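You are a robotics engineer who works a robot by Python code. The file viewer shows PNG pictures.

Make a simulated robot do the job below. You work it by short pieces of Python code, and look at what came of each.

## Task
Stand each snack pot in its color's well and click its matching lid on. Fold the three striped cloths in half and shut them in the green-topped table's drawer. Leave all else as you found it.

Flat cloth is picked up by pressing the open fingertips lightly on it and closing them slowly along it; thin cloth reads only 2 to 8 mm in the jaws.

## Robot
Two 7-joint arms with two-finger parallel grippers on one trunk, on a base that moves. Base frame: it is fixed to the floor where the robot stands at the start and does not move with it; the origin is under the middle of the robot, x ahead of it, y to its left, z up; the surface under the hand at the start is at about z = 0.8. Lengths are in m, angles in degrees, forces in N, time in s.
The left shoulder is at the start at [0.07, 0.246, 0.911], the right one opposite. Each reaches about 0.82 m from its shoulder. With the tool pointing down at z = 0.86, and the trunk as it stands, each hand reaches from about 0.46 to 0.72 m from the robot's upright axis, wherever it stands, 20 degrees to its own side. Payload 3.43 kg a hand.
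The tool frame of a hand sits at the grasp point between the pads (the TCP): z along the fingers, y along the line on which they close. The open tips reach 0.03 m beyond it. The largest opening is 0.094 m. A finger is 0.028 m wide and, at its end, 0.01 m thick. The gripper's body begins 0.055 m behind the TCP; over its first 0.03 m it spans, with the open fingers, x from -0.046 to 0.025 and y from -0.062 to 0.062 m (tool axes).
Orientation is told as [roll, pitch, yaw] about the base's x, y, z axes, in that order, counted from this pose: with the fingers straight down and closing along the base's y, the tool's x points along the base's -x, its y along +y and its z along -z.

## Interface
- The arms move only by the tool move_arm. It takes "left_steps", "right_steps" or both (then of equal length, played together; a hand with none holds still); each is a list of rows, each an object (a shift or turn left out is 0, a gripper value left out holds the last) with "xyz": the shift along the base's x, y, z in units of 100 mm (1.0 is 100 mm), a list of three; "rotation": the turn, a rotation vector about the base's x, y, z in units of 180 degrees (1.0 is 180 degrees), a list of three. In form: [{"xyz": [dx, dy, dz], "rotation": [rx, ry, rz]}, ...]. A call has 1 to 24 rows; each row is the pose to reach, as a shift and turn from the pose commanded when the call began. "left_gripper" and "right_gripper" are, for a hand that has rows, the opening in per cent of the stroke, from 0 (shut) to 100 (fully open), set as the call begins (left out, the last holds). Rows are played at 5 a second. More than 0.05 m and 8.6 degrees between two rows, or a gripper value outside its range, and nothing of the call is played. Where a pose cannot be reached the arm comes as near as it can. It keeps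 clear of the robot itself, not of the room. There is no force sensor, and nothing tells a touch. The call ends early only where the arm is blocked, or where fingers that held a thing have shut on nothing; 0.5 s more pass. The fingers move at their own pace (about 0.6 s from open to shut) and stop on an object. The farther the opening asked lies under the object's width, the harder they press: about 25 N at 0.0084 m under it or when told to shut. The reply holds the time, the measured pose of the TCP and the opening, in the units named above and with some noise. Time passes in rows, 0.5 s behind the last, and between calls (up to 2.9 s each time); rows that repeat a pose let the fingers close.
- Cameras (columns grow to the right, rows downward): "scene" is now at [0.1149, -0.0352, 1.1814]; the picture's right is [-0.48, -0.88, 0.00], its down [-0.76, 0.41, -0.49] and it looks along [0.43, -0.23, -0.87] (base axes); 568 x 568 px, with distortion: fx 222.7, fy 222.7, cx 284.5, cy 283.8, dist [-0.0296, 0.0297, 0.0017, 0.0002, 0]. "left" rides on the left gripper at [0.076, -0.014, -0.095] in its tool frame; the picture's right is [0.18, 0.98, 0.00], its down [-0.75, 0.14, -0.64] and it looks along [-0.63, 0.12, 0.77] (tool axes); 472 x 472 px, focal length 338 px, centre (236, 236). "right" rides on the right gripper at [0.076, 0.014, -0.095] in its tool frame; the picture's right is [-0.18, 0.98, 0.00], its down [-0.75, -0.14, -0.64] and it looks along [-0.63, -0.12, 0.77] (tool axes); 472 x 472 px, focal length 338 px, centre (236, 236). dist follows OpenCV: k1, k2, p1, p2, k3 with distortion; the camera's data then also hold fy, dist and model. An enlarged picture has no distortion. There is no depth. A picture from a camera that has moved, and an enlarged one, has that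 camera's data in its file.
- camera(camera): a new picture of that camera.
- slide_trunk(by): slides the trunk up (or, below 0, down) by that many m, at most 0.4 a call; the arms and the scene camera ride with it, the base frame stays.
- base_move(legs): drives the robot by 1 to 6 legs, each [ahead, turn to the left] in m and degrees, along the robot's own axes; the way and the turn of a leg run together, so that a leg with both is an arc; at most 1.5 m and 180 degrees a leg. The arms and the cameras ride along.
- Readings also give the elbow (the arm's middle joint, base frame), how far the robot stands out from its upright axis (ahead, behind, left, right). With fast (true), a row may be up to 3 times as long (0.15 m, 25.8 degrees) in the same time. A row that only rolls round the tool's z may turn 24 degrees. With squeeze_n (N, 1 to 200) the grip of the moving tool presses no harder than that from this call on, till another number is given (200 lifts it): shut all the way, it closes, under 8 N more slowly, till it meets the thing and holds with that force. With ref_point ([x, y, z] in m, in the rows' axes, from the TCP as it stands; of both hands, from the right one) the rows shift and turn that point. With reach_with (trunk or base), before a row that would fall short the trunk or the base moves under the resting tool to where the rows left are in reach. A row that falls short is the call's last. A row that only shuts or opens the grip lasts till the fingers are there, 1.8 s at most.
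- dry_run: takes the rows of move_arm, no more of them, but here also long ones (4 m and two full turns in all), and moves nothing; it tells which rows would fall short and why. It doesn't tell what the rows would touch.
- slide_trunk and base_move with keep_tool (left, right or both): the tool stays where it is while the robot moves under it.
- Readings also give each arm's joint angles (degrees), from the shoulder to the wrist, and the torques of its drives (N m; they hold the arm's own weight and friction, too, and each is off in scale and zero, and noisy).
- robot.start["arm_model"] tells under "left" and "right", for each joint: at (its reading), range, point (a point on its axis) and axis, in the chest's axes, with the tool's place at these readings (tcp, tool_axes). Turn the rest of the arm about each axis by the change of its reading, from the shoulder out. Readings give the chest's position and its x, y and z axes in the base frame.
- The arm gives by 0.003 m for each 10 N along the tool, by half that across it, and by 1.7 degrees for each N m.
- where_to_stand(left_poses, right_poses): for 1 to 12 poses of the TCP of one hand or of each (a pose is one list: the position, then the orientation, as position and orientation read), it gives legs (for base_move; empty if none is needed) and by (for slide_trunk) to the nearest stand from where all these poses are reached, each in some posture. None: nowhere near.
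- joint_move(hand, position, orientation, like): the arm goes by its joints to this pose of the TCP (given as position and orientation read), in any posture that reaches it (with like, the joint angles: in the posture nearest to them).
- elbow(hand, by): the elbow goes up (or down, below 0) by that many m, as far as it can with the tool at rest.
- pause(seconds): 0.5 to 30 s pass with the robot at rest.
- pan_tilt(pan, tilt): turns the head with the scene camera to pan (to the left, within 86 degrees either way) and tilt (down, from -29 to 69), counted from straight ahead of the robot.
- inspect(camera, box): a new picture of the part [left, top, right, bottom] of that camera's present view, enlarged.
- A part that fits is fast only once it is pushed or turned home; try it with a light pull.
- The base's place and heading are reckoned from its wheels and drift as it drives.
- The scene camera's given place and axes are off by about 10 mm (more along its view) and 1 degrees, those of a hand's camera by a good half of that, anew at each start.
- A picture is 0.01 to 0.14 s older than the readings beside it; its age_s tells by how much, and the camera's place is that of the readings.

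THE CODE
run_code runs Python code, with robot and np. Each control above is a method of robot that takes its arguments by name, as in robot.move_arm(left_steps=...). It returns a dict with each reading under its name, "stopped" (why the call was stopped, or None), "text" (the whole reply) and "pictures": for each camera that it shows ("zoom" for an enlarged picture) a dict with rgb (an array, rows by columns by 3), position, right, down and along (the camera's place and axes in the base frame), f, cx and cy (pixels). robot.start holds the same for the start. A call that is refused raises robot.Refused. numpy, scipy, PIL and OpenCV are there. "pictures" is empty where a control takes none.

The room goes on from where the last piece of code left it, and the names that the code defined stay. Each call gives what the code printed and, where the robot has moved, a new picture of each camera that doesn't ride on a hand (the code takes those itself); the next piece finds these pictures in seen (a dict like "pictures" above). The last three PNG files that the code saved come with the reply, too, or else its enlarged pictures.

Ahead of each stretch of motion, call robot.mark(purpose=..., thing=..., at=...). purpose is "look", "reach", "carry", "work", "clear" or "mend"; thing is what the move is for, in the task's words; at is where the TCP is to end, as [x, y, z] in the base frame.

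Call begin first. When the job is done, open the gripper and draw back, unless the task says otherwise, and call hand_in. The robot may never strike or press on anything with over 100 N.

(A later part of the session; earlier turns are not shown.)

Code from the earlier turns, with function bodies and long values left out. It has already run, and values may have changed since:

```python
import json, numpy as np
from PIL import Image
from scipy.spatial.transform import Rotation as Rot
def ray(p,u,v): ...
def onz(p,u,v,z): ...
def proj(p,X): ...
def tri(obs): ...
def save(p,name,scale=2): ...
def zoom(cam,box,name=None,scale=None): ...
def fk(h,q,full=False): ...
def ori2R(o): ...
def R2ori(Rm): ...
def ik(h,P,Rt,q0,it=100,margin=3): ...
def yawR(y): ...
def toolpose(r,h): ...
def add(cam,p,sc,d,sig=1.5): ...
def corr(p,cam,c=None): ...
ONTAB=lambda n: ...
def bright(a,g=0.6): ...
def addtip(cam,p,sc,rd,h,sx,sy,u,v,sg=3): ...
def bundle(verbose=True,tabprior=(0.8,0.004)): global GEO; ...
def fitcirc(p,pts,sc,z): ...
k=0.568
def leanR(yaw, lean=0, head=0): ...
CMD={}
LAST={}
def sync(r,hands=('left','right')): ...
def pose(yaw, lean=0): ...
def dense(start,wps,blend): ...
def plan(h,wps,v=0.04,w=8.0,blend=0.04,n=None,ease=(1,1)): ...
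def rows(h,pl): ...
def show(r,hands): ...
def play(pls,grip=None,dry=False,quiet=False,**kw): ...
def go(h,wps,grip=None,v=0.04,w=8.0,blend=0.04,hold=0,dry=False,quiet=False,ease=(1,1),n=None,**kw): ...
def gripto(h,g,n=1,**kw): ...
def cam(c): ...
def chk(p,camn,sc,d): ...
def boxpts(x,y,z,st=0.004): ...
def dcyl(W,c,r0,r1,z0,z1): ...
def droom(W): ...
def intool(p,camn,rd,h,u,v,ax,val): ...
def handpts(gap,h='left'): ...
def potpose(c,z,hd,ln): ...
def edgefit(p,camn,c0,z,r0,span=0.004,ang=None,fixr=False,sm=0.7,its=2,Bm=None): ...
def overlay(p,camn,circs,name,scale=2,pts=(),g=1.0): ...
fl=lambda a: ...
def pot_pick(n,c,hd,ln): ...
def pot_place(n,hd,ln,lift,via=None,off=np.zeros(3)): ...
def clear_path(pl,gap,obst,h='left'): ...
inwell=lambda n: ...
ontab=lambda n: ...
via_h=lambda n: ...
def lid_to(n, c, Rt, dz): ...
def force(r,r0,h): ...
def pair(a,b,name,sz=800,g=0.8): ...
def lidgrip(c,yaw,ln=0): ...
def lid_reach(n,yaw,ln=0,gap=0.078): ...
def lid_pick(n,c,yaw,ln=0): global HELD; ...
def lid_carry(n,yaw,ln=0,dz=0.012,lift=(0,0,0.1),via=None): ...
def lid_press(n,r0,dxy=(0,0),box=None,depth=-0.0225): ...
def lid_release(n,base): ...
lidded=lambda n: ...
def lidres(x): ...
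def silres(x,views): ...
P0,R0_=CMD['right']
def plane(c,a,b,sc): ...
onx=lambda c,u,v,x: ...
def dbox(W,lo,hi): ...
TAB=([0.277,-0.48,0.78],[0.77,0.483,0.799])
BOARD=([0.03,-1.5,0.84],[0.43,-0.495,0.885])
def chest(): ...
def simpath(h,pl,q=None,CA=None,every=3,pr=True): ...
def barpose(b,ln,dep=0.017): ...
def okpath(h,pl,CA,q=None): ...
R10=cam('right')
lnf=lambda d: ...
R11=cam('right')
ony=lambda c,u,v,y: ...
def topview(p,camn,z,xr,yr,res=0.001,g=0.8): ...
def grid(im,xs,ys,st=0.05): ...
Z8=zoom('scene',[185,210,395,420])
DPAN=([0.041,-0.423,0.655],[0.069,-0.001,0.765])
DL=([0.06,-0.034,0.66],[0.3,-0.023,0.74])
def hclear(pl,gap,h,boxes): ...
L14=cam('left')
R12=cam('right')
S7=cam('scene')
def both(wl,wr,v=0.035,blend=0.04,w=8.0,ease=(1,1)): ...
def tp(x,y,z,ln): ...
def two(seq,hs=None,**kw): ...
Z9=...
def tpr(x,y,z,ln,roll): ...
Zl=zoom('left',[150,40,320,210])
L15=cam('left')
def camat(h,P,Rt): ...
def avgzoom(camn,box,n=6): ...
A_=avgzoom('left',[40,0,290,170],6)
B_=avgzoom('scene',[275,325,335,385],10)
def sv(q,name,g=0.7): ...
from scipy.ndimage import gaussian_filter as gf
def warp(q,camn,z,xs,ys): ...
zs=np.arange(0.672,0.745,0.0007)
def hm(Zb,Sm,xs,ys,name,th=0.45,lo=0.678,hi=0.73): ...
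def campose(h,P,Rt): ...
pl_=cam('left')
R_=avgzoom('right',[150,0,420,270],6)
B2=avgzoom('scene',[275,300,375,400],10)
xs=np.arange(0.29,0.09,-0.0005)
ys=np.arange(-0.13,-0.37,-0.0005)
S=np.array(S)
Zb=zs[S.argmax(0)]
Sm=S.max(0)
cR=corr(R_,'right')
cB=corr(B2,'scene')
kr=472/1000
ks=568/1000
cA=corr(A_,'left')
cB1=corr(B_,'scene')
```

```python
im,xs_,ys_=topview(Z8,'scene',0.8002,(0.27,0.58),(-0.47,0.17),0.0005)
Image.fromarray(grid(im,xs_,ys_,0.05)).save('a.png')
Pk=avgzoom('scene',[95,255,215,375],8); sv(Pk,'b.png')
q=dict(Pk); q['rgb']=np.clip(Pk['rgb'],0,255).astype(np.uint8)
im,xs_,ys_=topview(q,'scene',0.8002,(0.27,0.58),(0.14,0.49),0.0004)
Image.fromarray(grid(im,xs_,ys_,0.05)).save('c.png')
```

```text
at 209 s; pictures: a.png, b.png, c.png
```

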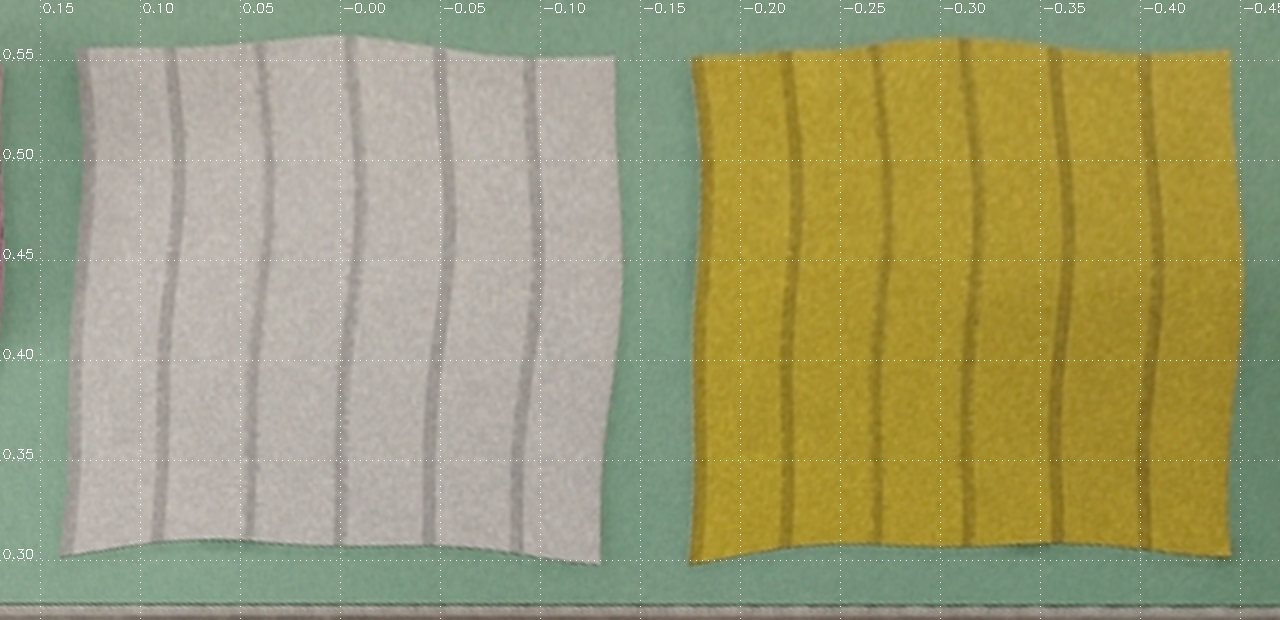

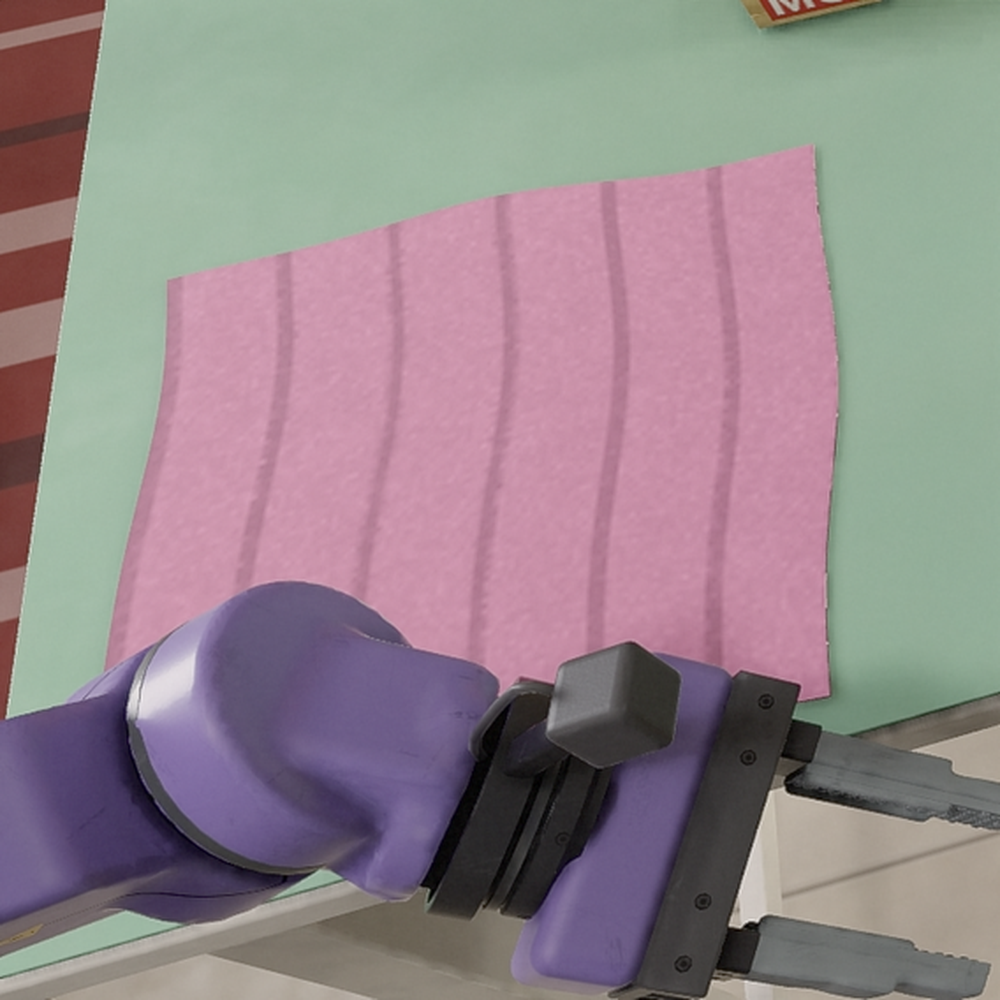

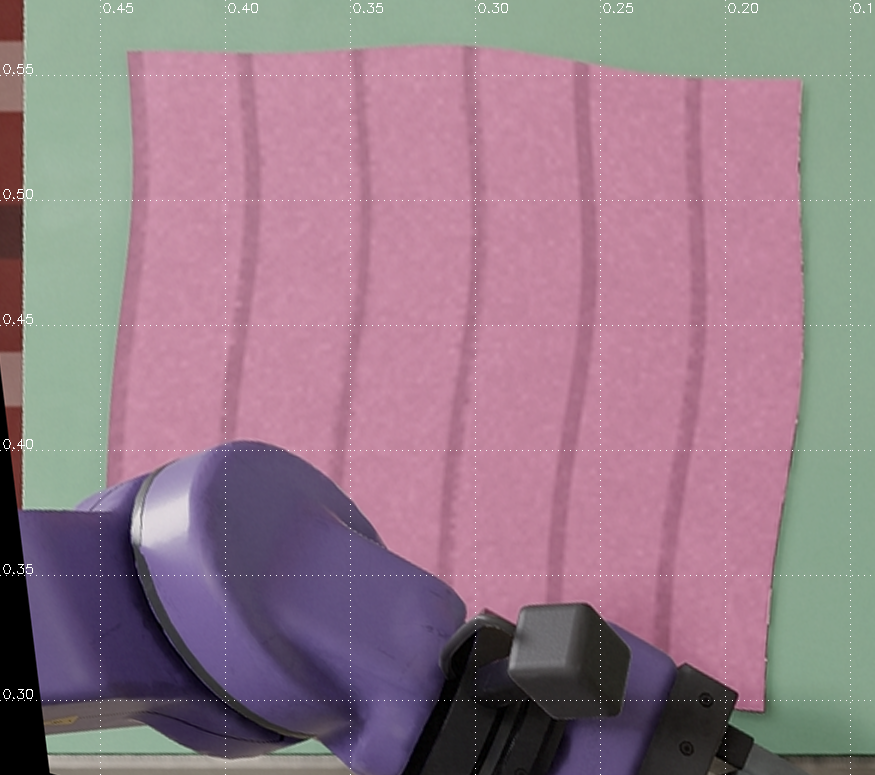

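```python
cL=corr(pl_,'left')
for uv in [(97,88),(655,27),(97,95),(672,34)]:
    print(uv,onz(cL,uv[0]/2,uv[1]/2,0.74))
Zd=zoom('scene',[250,285,390,425]); cZd=corr(Zd,'scene')
for uv in [(93,312),(105,308),(225,815),(240,798)]:
    print(uv,onz(cZd,uv[0]*0.568,uv[1]*0.568,0.74))
W=np.array([0.185,-0.0285,0.748])
pl=plan('left',[(np.array([0.19,0.02,0.83]),pose(22,14)),(W+[0,0,0.04],pose(0,0))],v=0.04,w=8.3,blend=0.05)
print(len(pl),okpath('left',pl,chest()),hclear(pl,0.04,'left',[TAB,DPAN,DL]))
pl2=pl+[(W,pose(0,0)),(W-[0.065,0,0],pose(0,0))]
simpath('left',pl2)
play({'left':pl2},dry=True)
```

```text
(97, 88) [ 0.2826 -0.0255  0.74  ]
(655, 27) [ 0.0714 -0.0257  0.74  ]
(97, 95) [ 0.2831 -0.0227  0.74  ]
(672, 34) [ 0.0652 -0.0215  0.74  ]
(93, 312) [ 0.2858 -0.025   0.74  ]
(105, 308) [ 0.2861 -0.031   0.74  ]
(225, 815) [ 0.0611 -0.0256  0.74  ]
(240, 798) [ 0.0653 -0.0333  0.74  ]
12 (True, array([  76.,   21.,   54.,  121.,   44.,   47., -118.]), array([ 86.,  91.,  58., 133., 115.,  72., -74.])) [40, 99, 23]
l 0 [0.209 0.142 0.839] True [  76.   91.   57.  127.  115.   47. -118.] elb [0.13 0.49 1.17]
l 3 [0.2   0.089 0.835] True [ 80.  75.  58. 132.  82.  51. -91.] elb [0.2  0.46 1.16]
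l 6 [0.193 0.04  0.83 ] True [ 85.  52.  58. 131.  61.  63. -76.] elb [0.28 0.37 1.16]
l 9 [ 0.187 -0.012  0.802] True [ 86.  28.  55. 125.  49.  70. -75.] elb [0.32 0.26 1.16]
l 12 [ 0.185 -0.028  0.748] True [ 81.  19.  51. 116.  41.  68. -75.] elb [0.32 0.21 1.13]
l 13 [ 0.12  -0.028  0.748] True [ 77.  13.  50. 120.  33.  73. -64.] elb [0.31 0.19 1.11]
arm clear tab/board/iron/ctr [100. 409. 491. 468.]
dry 14 rows: every row is in reach
at 209 s; pictures: scene, 451_zoom.png
```

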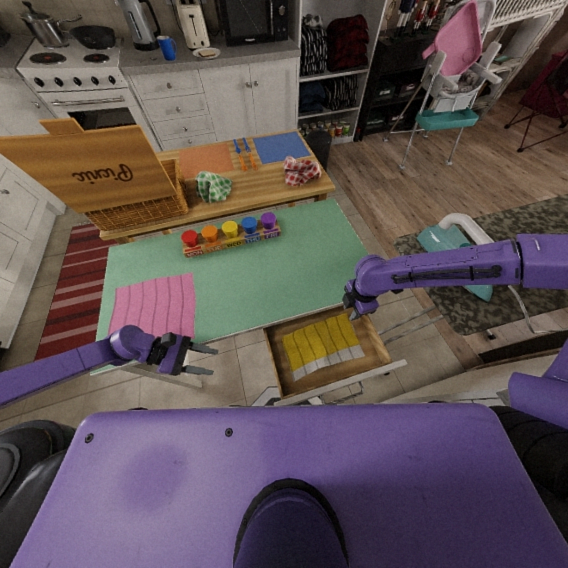

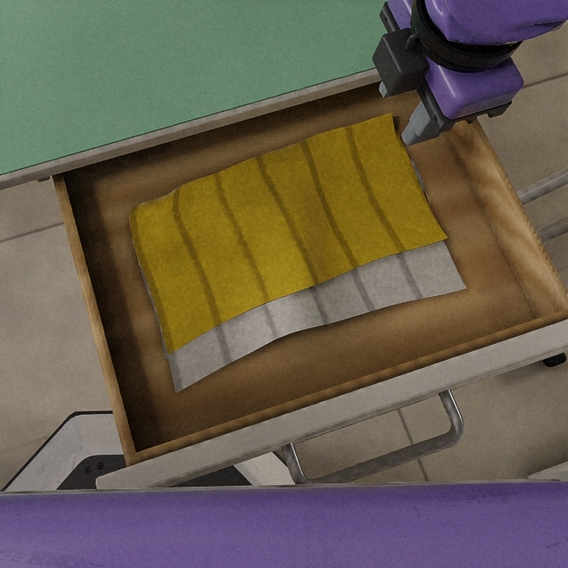

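```python
W=np.array([0.185,-0.0285,0.744])
pl=plan('left',[(np.array([0.19,0.02,0.83]),pose(22,14)),(W+[0,0,0.045],pose(0,0)),(W,pose(0,0))],v=0.04,w=8.3,blend=0.03)
print(len(pl),hclear(pl,0.044,'left',[TAB,DPAN,DL]))
robot.mark(purpose='mend',thing='drawer',at=W.tolist())
r=play({'left':pl})
Lw=cam('left'); save(Lw,'l.png')
Zw=avgzoom('left',[180,0,472,292],4); sv(Zw,'a.png',0.5)
```

```text
13 [40, 59, 16]
left pos [0.1845, -0.0289, 0.745] ori [-0.1, 0.1, 0.0] gap 0.0446 err mm [-0.5 -0.4  1. ] q [79.7, 19.1, 51.6, 115.2, 40.7, 68.6, -75.0]
at 212 s; pictures: scene, l.png, a.png
```

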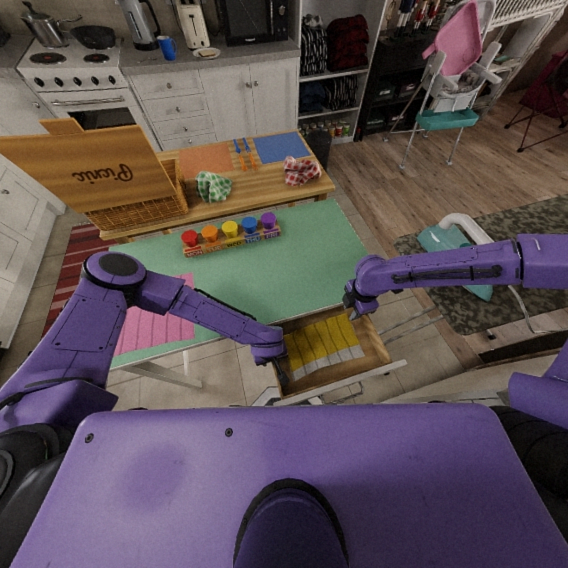

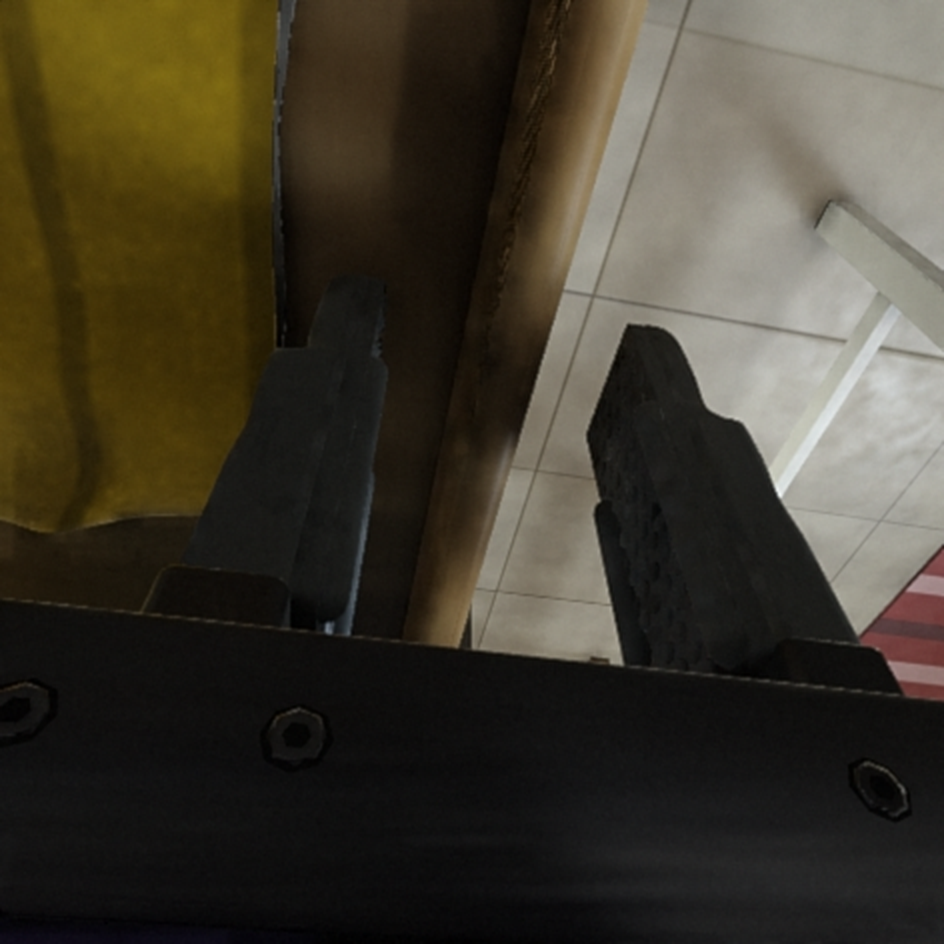

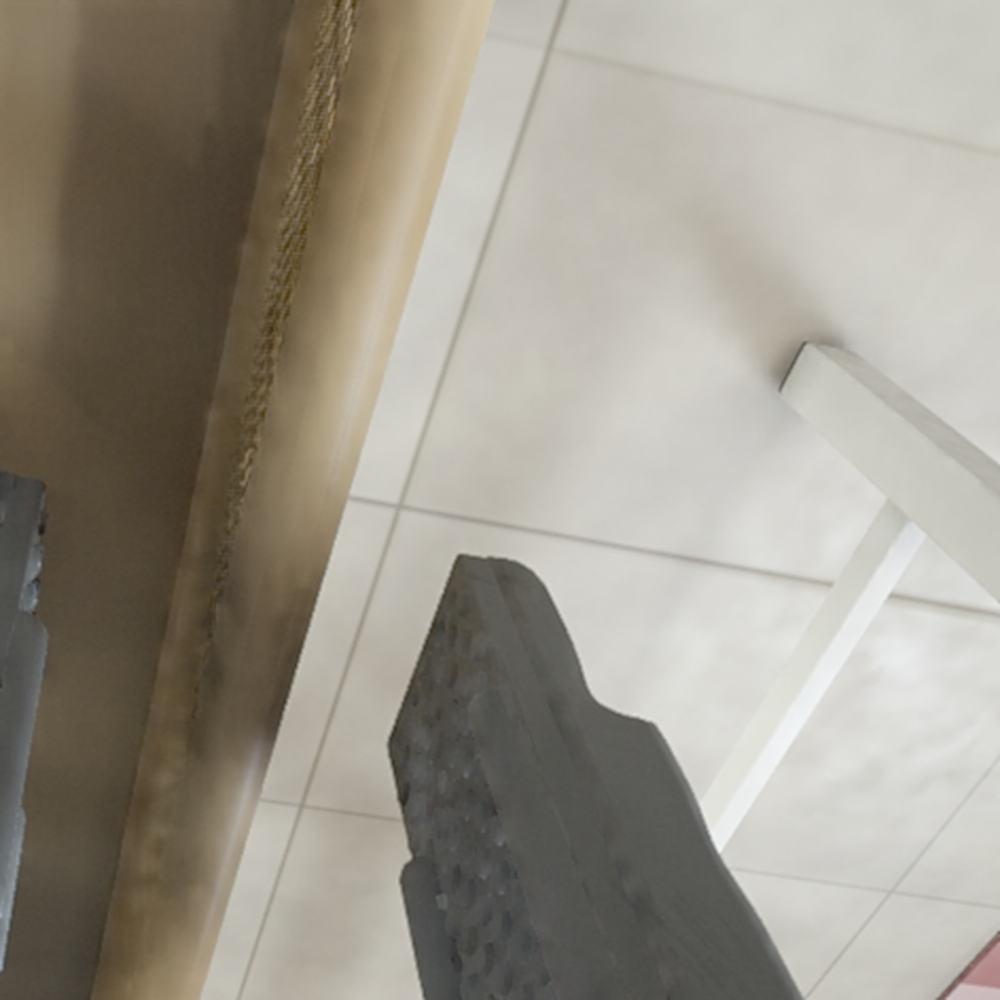

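```python
robot.mark(purpose='mend',thing='drawer',at=(W-[0.065,0,0]).tolist())
r0=play({'left':[CMD['left']]},{'left':0},squeeze_n=16)
r=go('left',[(W-[0.065,0,0],pose(0,0))],v=0.012)
print(force(r,r0,'left'))
Zd=zoom('scene',[250,290,400,440],'z.png'); cZd=corr(Zd,'scene')
Lw=cam('left'); save(Lw,'l.png')
```

```text
left pos [0.1848, -0.0284, 0.7455] ori [0.0, 0.1, -0.1] gap 0.0089 err mm [-0.2  0.1  1.5] q [79.8, 19.1, 51.6, 115.3, 40.8, 68.6, -75.2]
left pos [0.1275, -0.0283, 0.7447] ori [0.0, -0.6, -0.1] gap 0.009 err mm [7.5 0.2 0.7] q [77.1, 13.3, 50.0, 119.7, 32.9, 73.5, -64.5]
[-16.9  -7.7  -2.3]
at 216 s; pictures: scene, z.png, l.png
```

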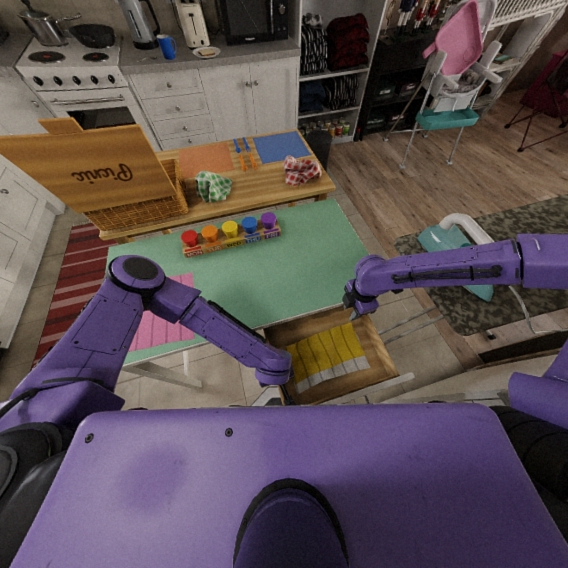

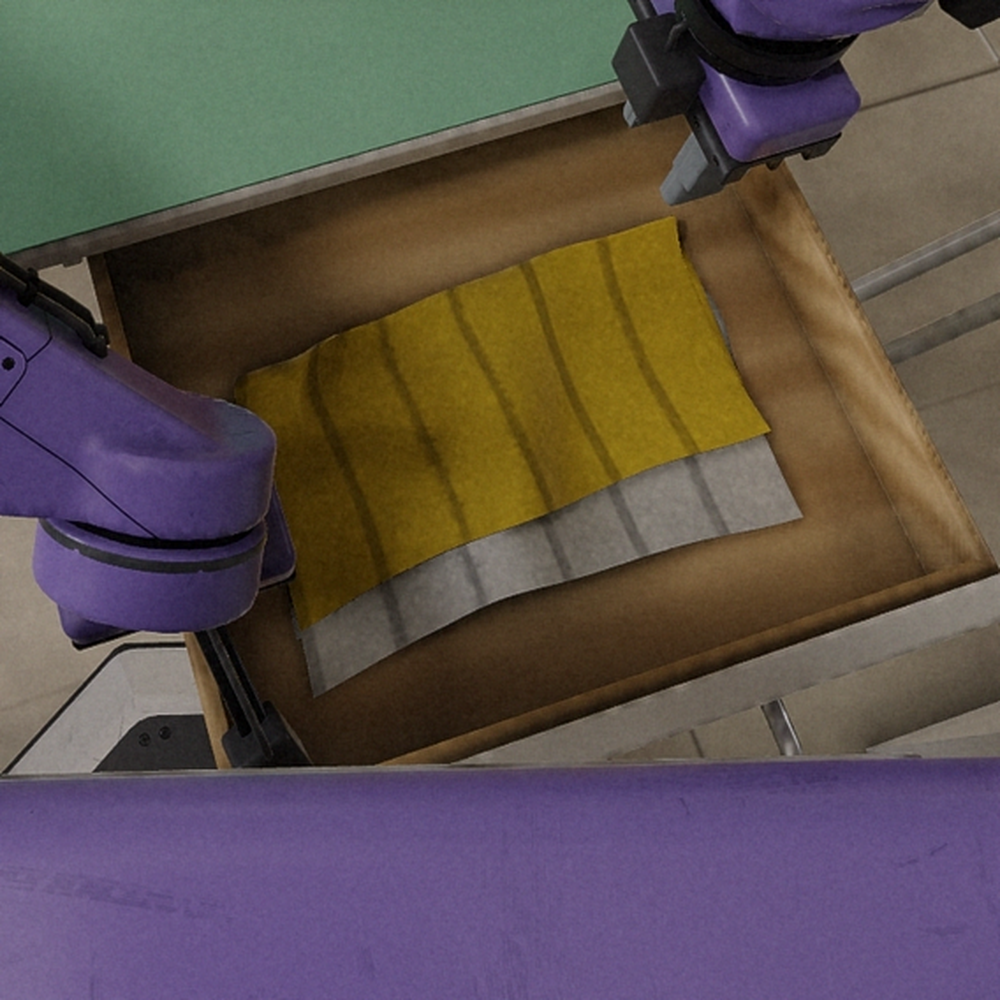

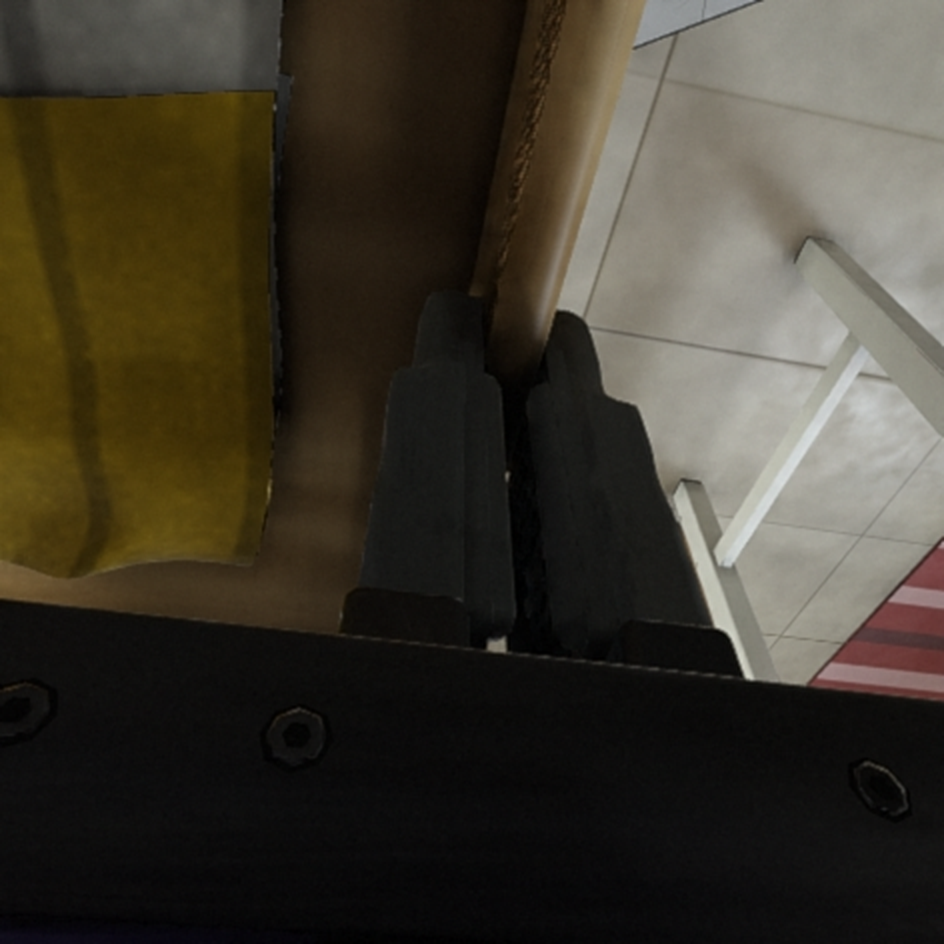

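```python
print('wFR',onz(cZd,803*k,517*k,0.6793),'yFR',onz(cZd,771*k,432*k,0.6883),'foldR',onz(cZd,675*k,216*k,0.7016),'wFL',onz(cZd,314*k,697*k,0.679))
cLw=corr(Lw,'left')
print('yFL',onz(cLw,275/2,91/2,0.681),'foldL',onz(cLw,252/2,565/2,0.696))
for ln in (0,4,8,12,16):
    for x in (0.205,0.21,0.215,0.22):
        print(ln,x,hclear([tp(x,-0.31,0.679,ln)],0.04,'right',[TAB]),end=' | ')
    print()
pr=cam('right'); save(pr,'r.png')
```

```text
wFR [ 0.0701 -0.3397  0.6793] yFR [ 0.1119 -0.3402  0.6883] foldR [ 0.2298 -0.3383  0.7016] wFL [ 0.0637 -0.0763  0.679 ]
yFL [ 0.0943 -0.0792  0.681 ] foldL [ 0.2218 -0.0833  0.696 ]
0 0.205 [6] | 0 0.21 [1] | 0 0.215 [0] | 0 0.22 [0] | 
4 0.205 [13] | 4 0.21 [8] | 4 0.215 [3] | 4 0.22 [0] | 
8 0.205 [20] | 8 0.21 [15] | 8 0.215 [10] | 8 0.22 [5] | 
12 0.205 [25] | 12 0.21 [21] | 12 0.215 [16] | 12 0.22 [11] | 
16 0.205 [32] | 16 0.21 [27] | 16 0.215 [22] | 16 0.22 [17] |
at 216 s; pictures: r.png
```

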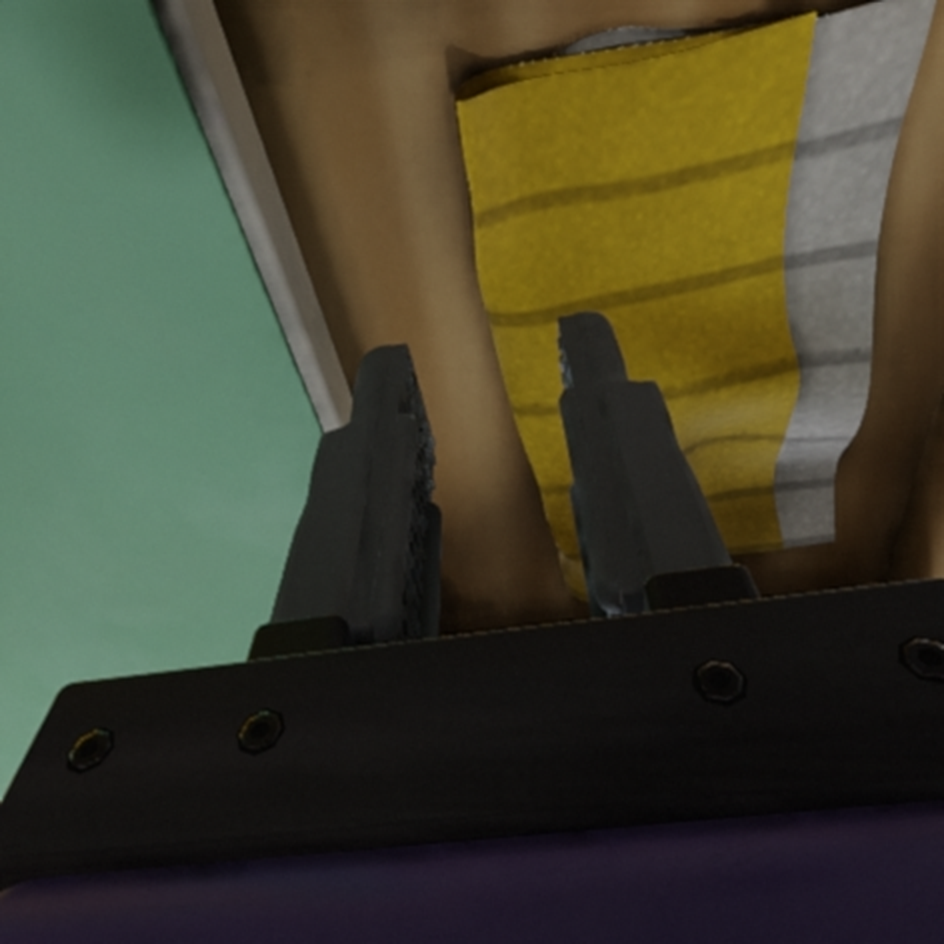

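```python
def handpts(gap,h='left'):
    f=[]
    for sg in(-1,1):
        f.append(boxpts((-0.014,0.014),(sg*gap/2,sg*(gap/2+0.011)),(0.008,0.03),0.003))
        f.append(boxpts((-0.014,0.014),(sg*gap/2,sg*(gap/2+0.018)),(-0.055,0.008)))
    hw=max(0.056,gap/2+0.019)
    f.append(boxpts((-0.046,0.025),(-hw,hw),(-0.115,-0.055),0.008))
    cy=-0.014 if h=='left' else 0.014
    f.append(boxpts((0.06,0.11),(cy-0.02,cy+0.02),(-0.13,-0.08),0.008))
    f.append(boxpts((-0.045,0.045),(-0.045,0.045),(-0.24,-0.115),0.012))
    return np.vstack(f)
DPAN=([0.002,-0.423,0.655],[0.03,-0.001,0.765]); DL=([0.02,-0.033,0.66],[0.3,-0.024,0.735]); DRW=([0.02,-0.395,0.66],[0.3,-0.384,0.735])
sync(robot.last if hasattr(robot,'last') else LAST,['left'])
P0=CMD['left'][0].copy(); P0[2]=0.744; R0_=pose(0,0)
pl=[(P0,R0_)]*2
c_save=CMD['left']; CMD['left']=(P0,R0_)
pl+=plan('left',[(P0+[0,0,0.045],R0_),tp(0.208,-0.097,0.735,4)],v=0.035,w=8.3,blend=0.03)
CMD['left']=(W-[0.065,0,0],R0_)
pr_=plan('right',[tp(0.214,-0.322,0.735,4)],n=len(pl)-6); pr_=[CMD['right']]*6+pr_
print(len(pl),okpath('left',pl,chest()),hclear(pl[3:],0.032,'left',[TAB,DPAN,DL]),okpath('right',pr_,chest()),hclear(pr_,0.032,'right',[TAB,DRW,BOARD]))
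for P,Rt in pl[:7]: print(P.round(3),Rot.from_matrix(Rt@R0_.T).as_rotvec(degrees=True).round(1))
```

```text
Traceback (most recent call last):
  File "code101", line 13, in <module>
    sync(robot.last if hasattr(robot,'last') else LAST,['left'])
    ~~~~^^^^^^^^^^^^^^^^^^^^^^^^^^^^^^^^^^^^^^^^^^^^^^^^^^^^^^^^
  File "code13", line 6, in sync
    LAST.update(r)
    ~~~~~~~~~~~^^^
TypeError: 'function' object is not iterable
at 216 s; pictures: none, as the robot has not moved
```

```python
R0_=pose(0,0); Pc=W-[0.065,0,0]
print(CMD['left'][0],Pc)
P0=np.array([0.1265,-0.0285,0.744])
pl=[(P0,R0_)]*2
CMD['left']=(P0,R0_)
pl+=plan('left',[(P0+[0,0,0.045],R0_),tp(0.208,-0.097,0.735,4)],v=0.035,w=8.3,blend=0.02)
CMD['left']=(Pc,R0_)
pr_=plan('right',[tp(0.214,-0.322,0.735,4)],n=len(pl)-6); pr_=[CMD['right']]*6+pr_
print(len(pl),okpath('left',pl,chest()),hclear(pl[3:],0.032,'left',[TAB,DPAN,DL]),okpath('right',pr_,chest()),hclear(pr_,0.032,'right',[TAB,DRW,BOARD]))
for P,Rt in pl[:8]: print(P.round(3),Rot.from_matrix(Rt@R0_.T).as_rotvec(degrees=True).round(1),hclear([(P,Rt)],0.032,'left',[DL]))
```

```text
[ 0.12   -0.0285  0.744 ] [ 0.12   -0.0285  0.744 ]
16 (True, array([ 64.,  14.,  50., 106.,  27.,  73., -65.]), array([ 82.,  18.,  72., 124.,  37.,  91.,  -3.])) [31, 88, 11] (True, array([  97.,   48.,   38.,  116., -101.,  -63.,  -18.]), array([110.,  48.,  41., 121., -80., -52., -15.])) [23, 48, 63]
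[ 0.126 -0.028  0.744] [0. 0. 0.] [11]
[ 0.126 -0.028  0.744] [0. 0. 0.] [11]
[ 0.126 -0.028  0.762] [0. 0. 0.] [11]
[ 0.133 -0.034  0.785] [-0.1 -0.1  2.2] [20]
[ 0.137 -0.037  0.785] [-0.4 -0.4 10.1] [20]
[ 0.142 -0.042  0.784] [-0.6 -0.6 18. ] [19]
[ 0.149 -0.048  0.782] [-0.9 -0.9 25.9] [16]
[ 0.156 -0.054  0.78 ] [-1.2 -1.2 33.8] [14]
at 216 s; pictures: none, as the robot has not moved
```

```python
robot.mark(purpose='mend',thing='yellow striped cloth',at=[0.206,-0.097,0.765])
r=play({'left':pl,'right':pr_},{'left':0.030,'right':0.032},squeeze_n=25)
La=cam('left'); Ra=cam('right'); pair(La,Ra,'a.png',900,0.6)
Zd=zoom('scene',[260,300,390,430],'z.png'); cZd=corr(Zd,'scene')
```

```text
left pos [0.2055, -0.0973, 0.7661] ori [-4.2, 0.0, 90.1] gap 0.0299 err mm [-0.4 -0.3  1.2] q [64.5, 16.6, 72.1, 106.1, 27.4, 91.1, -2.6]
right pos [0.212, -0.3223, 0.7661] ori [-4.0, 0.0, 89.9] gap 0.0304 err mm [ 0.1 -0.3  1.2] q [97.6, 47.7, 37.4, 116.0, -100.7, -51.4, -14.8]
at 219 s; pictures: scene, a.png, z.png
```

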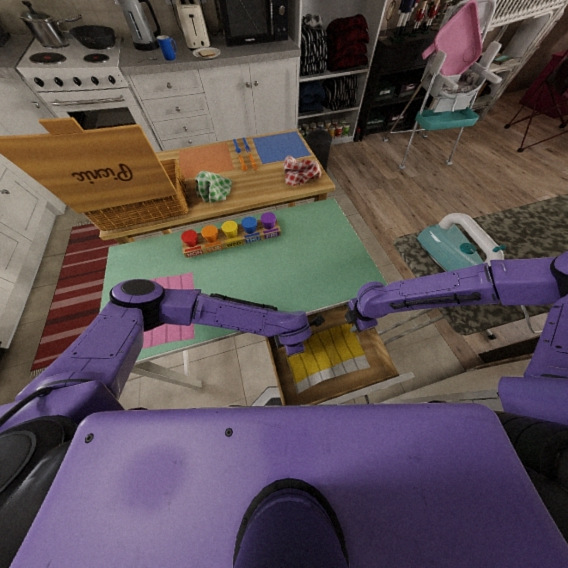

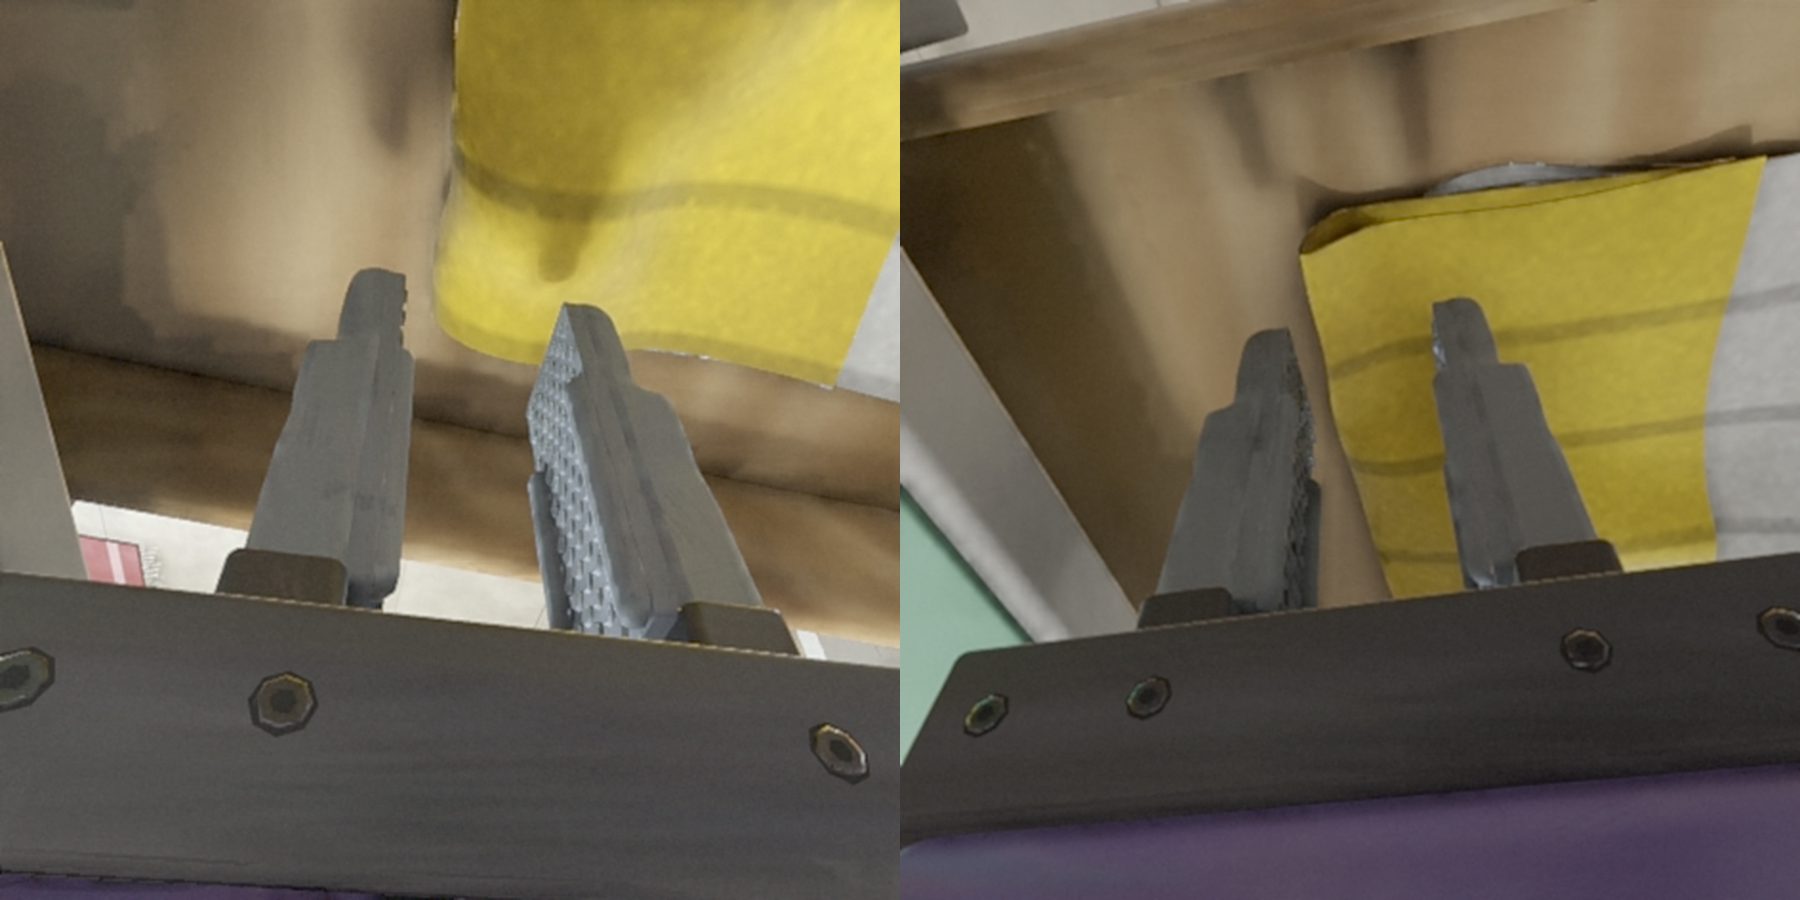

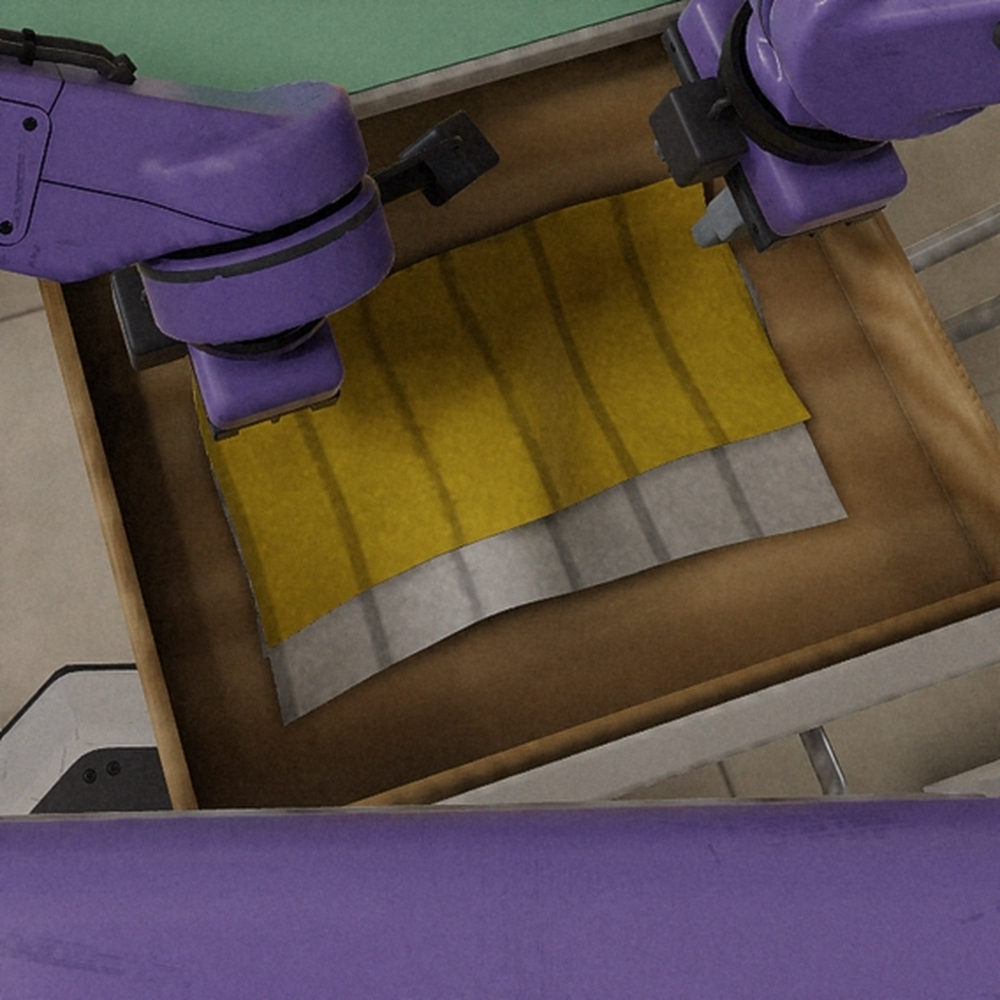

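```python
cLa=corr(La,'left'); cRa=corr(Ra,'right'); cpr=corr(pr,'right'); s9=472/900
print('left fold edge'); 
for uv in [(455,50),(453,150),(440,220),(434,280),(440,325)]: print(uv,onz(cLa,uv[0]*s9,uv[1]*s9,0.693))
print('right fold edge')
for uv in [(400,254),(415,320),(430,375),(452,470)]: print(uv,onz(cRa,uv[0]*s9,uv[1]*s9,0.69),onz(cRa,uv[0]*s9,uv[1]*s9,0.70))
print('tri fold corner',tri([(cRa,400*s9,254*s9),(cpr,456/2,99/2)]))
print('tri stripe at fold',tri([(cRa,429*s9,372*s9),(cpr,475/2,220/2)]))
print('white tip',tri([(cRa,530*s9,192*s9),(cpr,563/2,52/2)]))
print('yFR',tri([(cRa,867*s9,156*s9),(cpr,818/2,12/2)]))
Zr=zoom('right',[190,40,470,200],'b.png')
```

```text
left fold edge
(455, 50) [ 0.2233 -0.1423  0.693 ]
(453, 150) [ 0.2199 -0.1223  0.693 ]
(440, 220) [ 0.22   -0.1053  0.693 ]
(434, 280) [ 0.2187 -0.089   0.693 ]
(440, 325) [ 0.2147 -0.076   0.693 ]
right fold edge
(400, 254) [ 0.2341 -0.3338  0.69  ] [ 0.2319 -0.3378  0.7   ]
(415, 320) [ 0.2345 -0.3126  0.69  ] [ 0.2323 -0.3178  0.7   ]
(430, 375) [ 0.2341 -0.2923  0.69  ] [ 0.2318 -0.2987  0.7   ]
(452, 470) [ 0.2345 -0.2505  0.69  ] [ 0.2323 -0.2593  0.7   ]
tri fold corner (array([ 0.2315, -0.3387,  0.702 ]), array([0.0001, 0.0001]))
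tri stripe at fold (array([ 0.2331, -0.2964,  0.6947]), array([0., 0.]))
white tip (array([ 0.1953, -0.3434,  0.6869]), array([0.0009, 0.0009]))
yFR (array([ 0.1117, -0.3386,  0.6858]), array([0.0001, 0.0001]))
at 219 s; pictures: b.png
```

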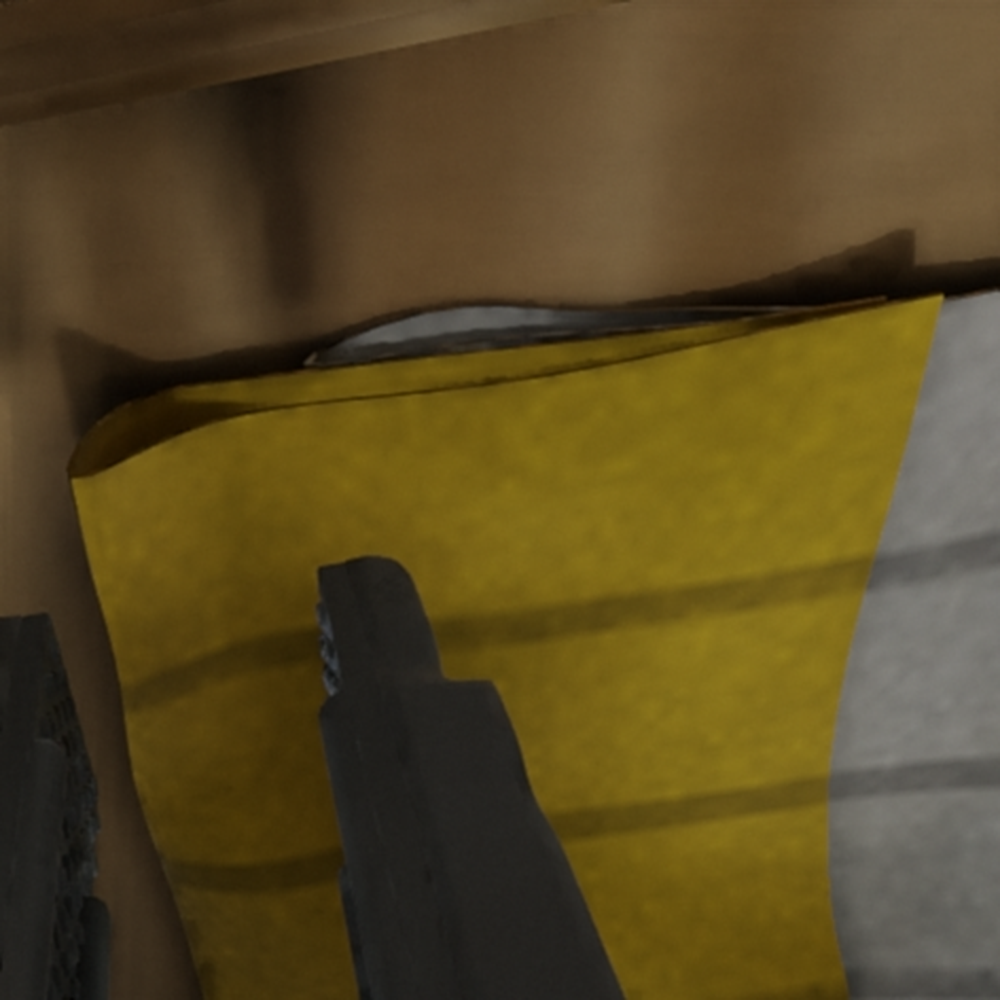

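```python
pls=both([tp(0.2095,-0.097,0.712,4),tp(0.2095,-0.097,0.6865,4)],[tp(0.2225,-0.321,0.712,6),tp(0.2225,-0.321,0.6858,6)],v=0.018,blend=0.008)
print(len(pls['left']),hclear(pls['left'],0.03,'left',[TAB]),hclear(pls['right'],0.03,'right',[TAB]))
robot.mark(purpose='mend',thing='yellow striped cloth',at=pls['left'][-1][0].tolist())
r0=r
r1=play(pls)
La=cam('left'); Ra=cam('right'); pair(La,Ra,'a.png',900,0.6)
```

```text
5 [18] [8]
left pos [0.2068, -0.0974, 0.7175] ori [-4.2, 0.0, 90.0] gap 0.03 err mm [-0.6 -0.4  1.1] q [58.8, 15.1, 70.9, 98.7, 24.9, 86.0, -3.1]
right pos [0.2193, -0.3214, 0.7167] ori [-5.8, 0.0, 89.8] gap 0.0304 err mm [-0.1 -0.4  1.1] q [88.6, 43.6, 39.2, 108.1, -108.9, -46.0, -12.0]
at 221 s; pictures: scene, a.png
```

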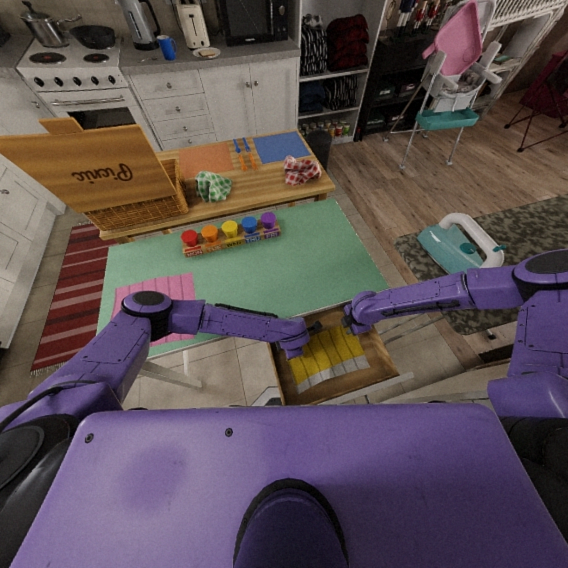

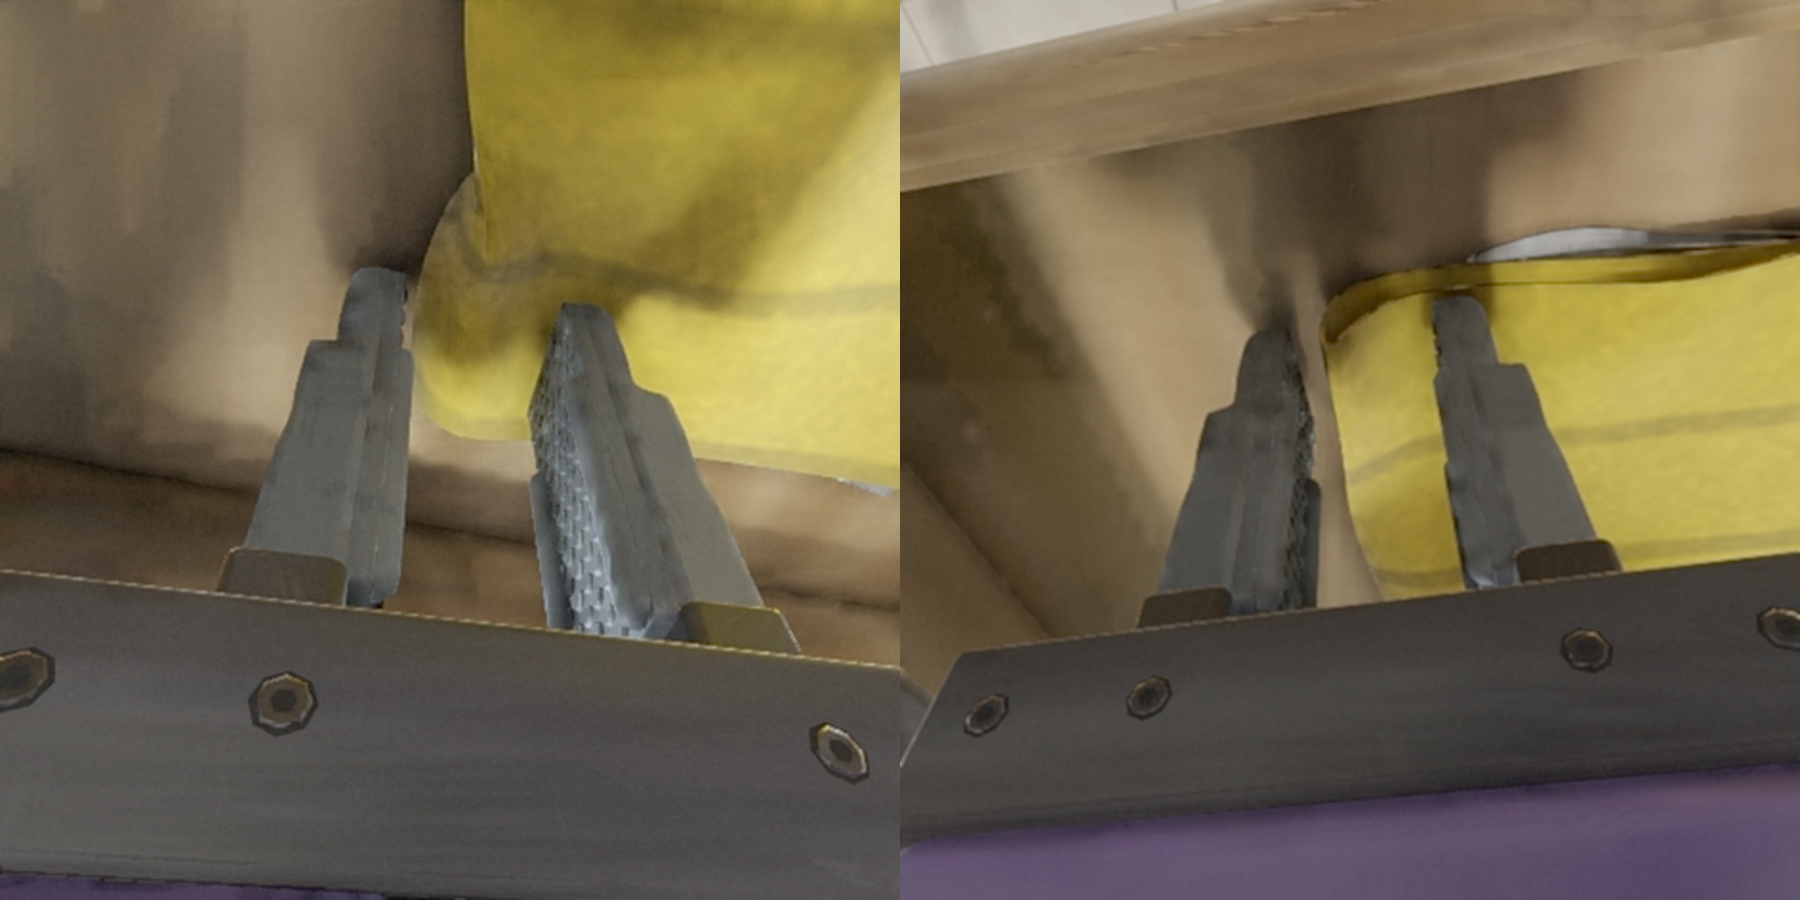

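```python
r2=play({'left':[CMD['left']],'right':[CMD['right']]},{'left':0,'right':0},squeeze_n=7.5)
La=cam('left'); Ra=cam('right'); pair(La,Ra,'a.png',900,0.6)
Zd=zoom('scene',[260,300,390,430],'z.png')
```

```text
left pos [0.2071, -0.0971, 0.7179] ori [-4.1, 0.0, 90.0] gap 0.0029 err mm [-0.3 -0.1  1.5] q [58.9, 15.2, 70.9, 98.8, 25.0, 85.9, -3.1]
right pos [0.2186, -0.3214, 0.7166] ori [-5.9, 0.0, 89.8] gap 0.0028 err mm [-0.8 -0.4  1. ] q [88.6, 43.7, 39.1, 108.2, -109.1, -46.0, -11.9]
at 223 s; pictures: scene, a.png, z.png
```

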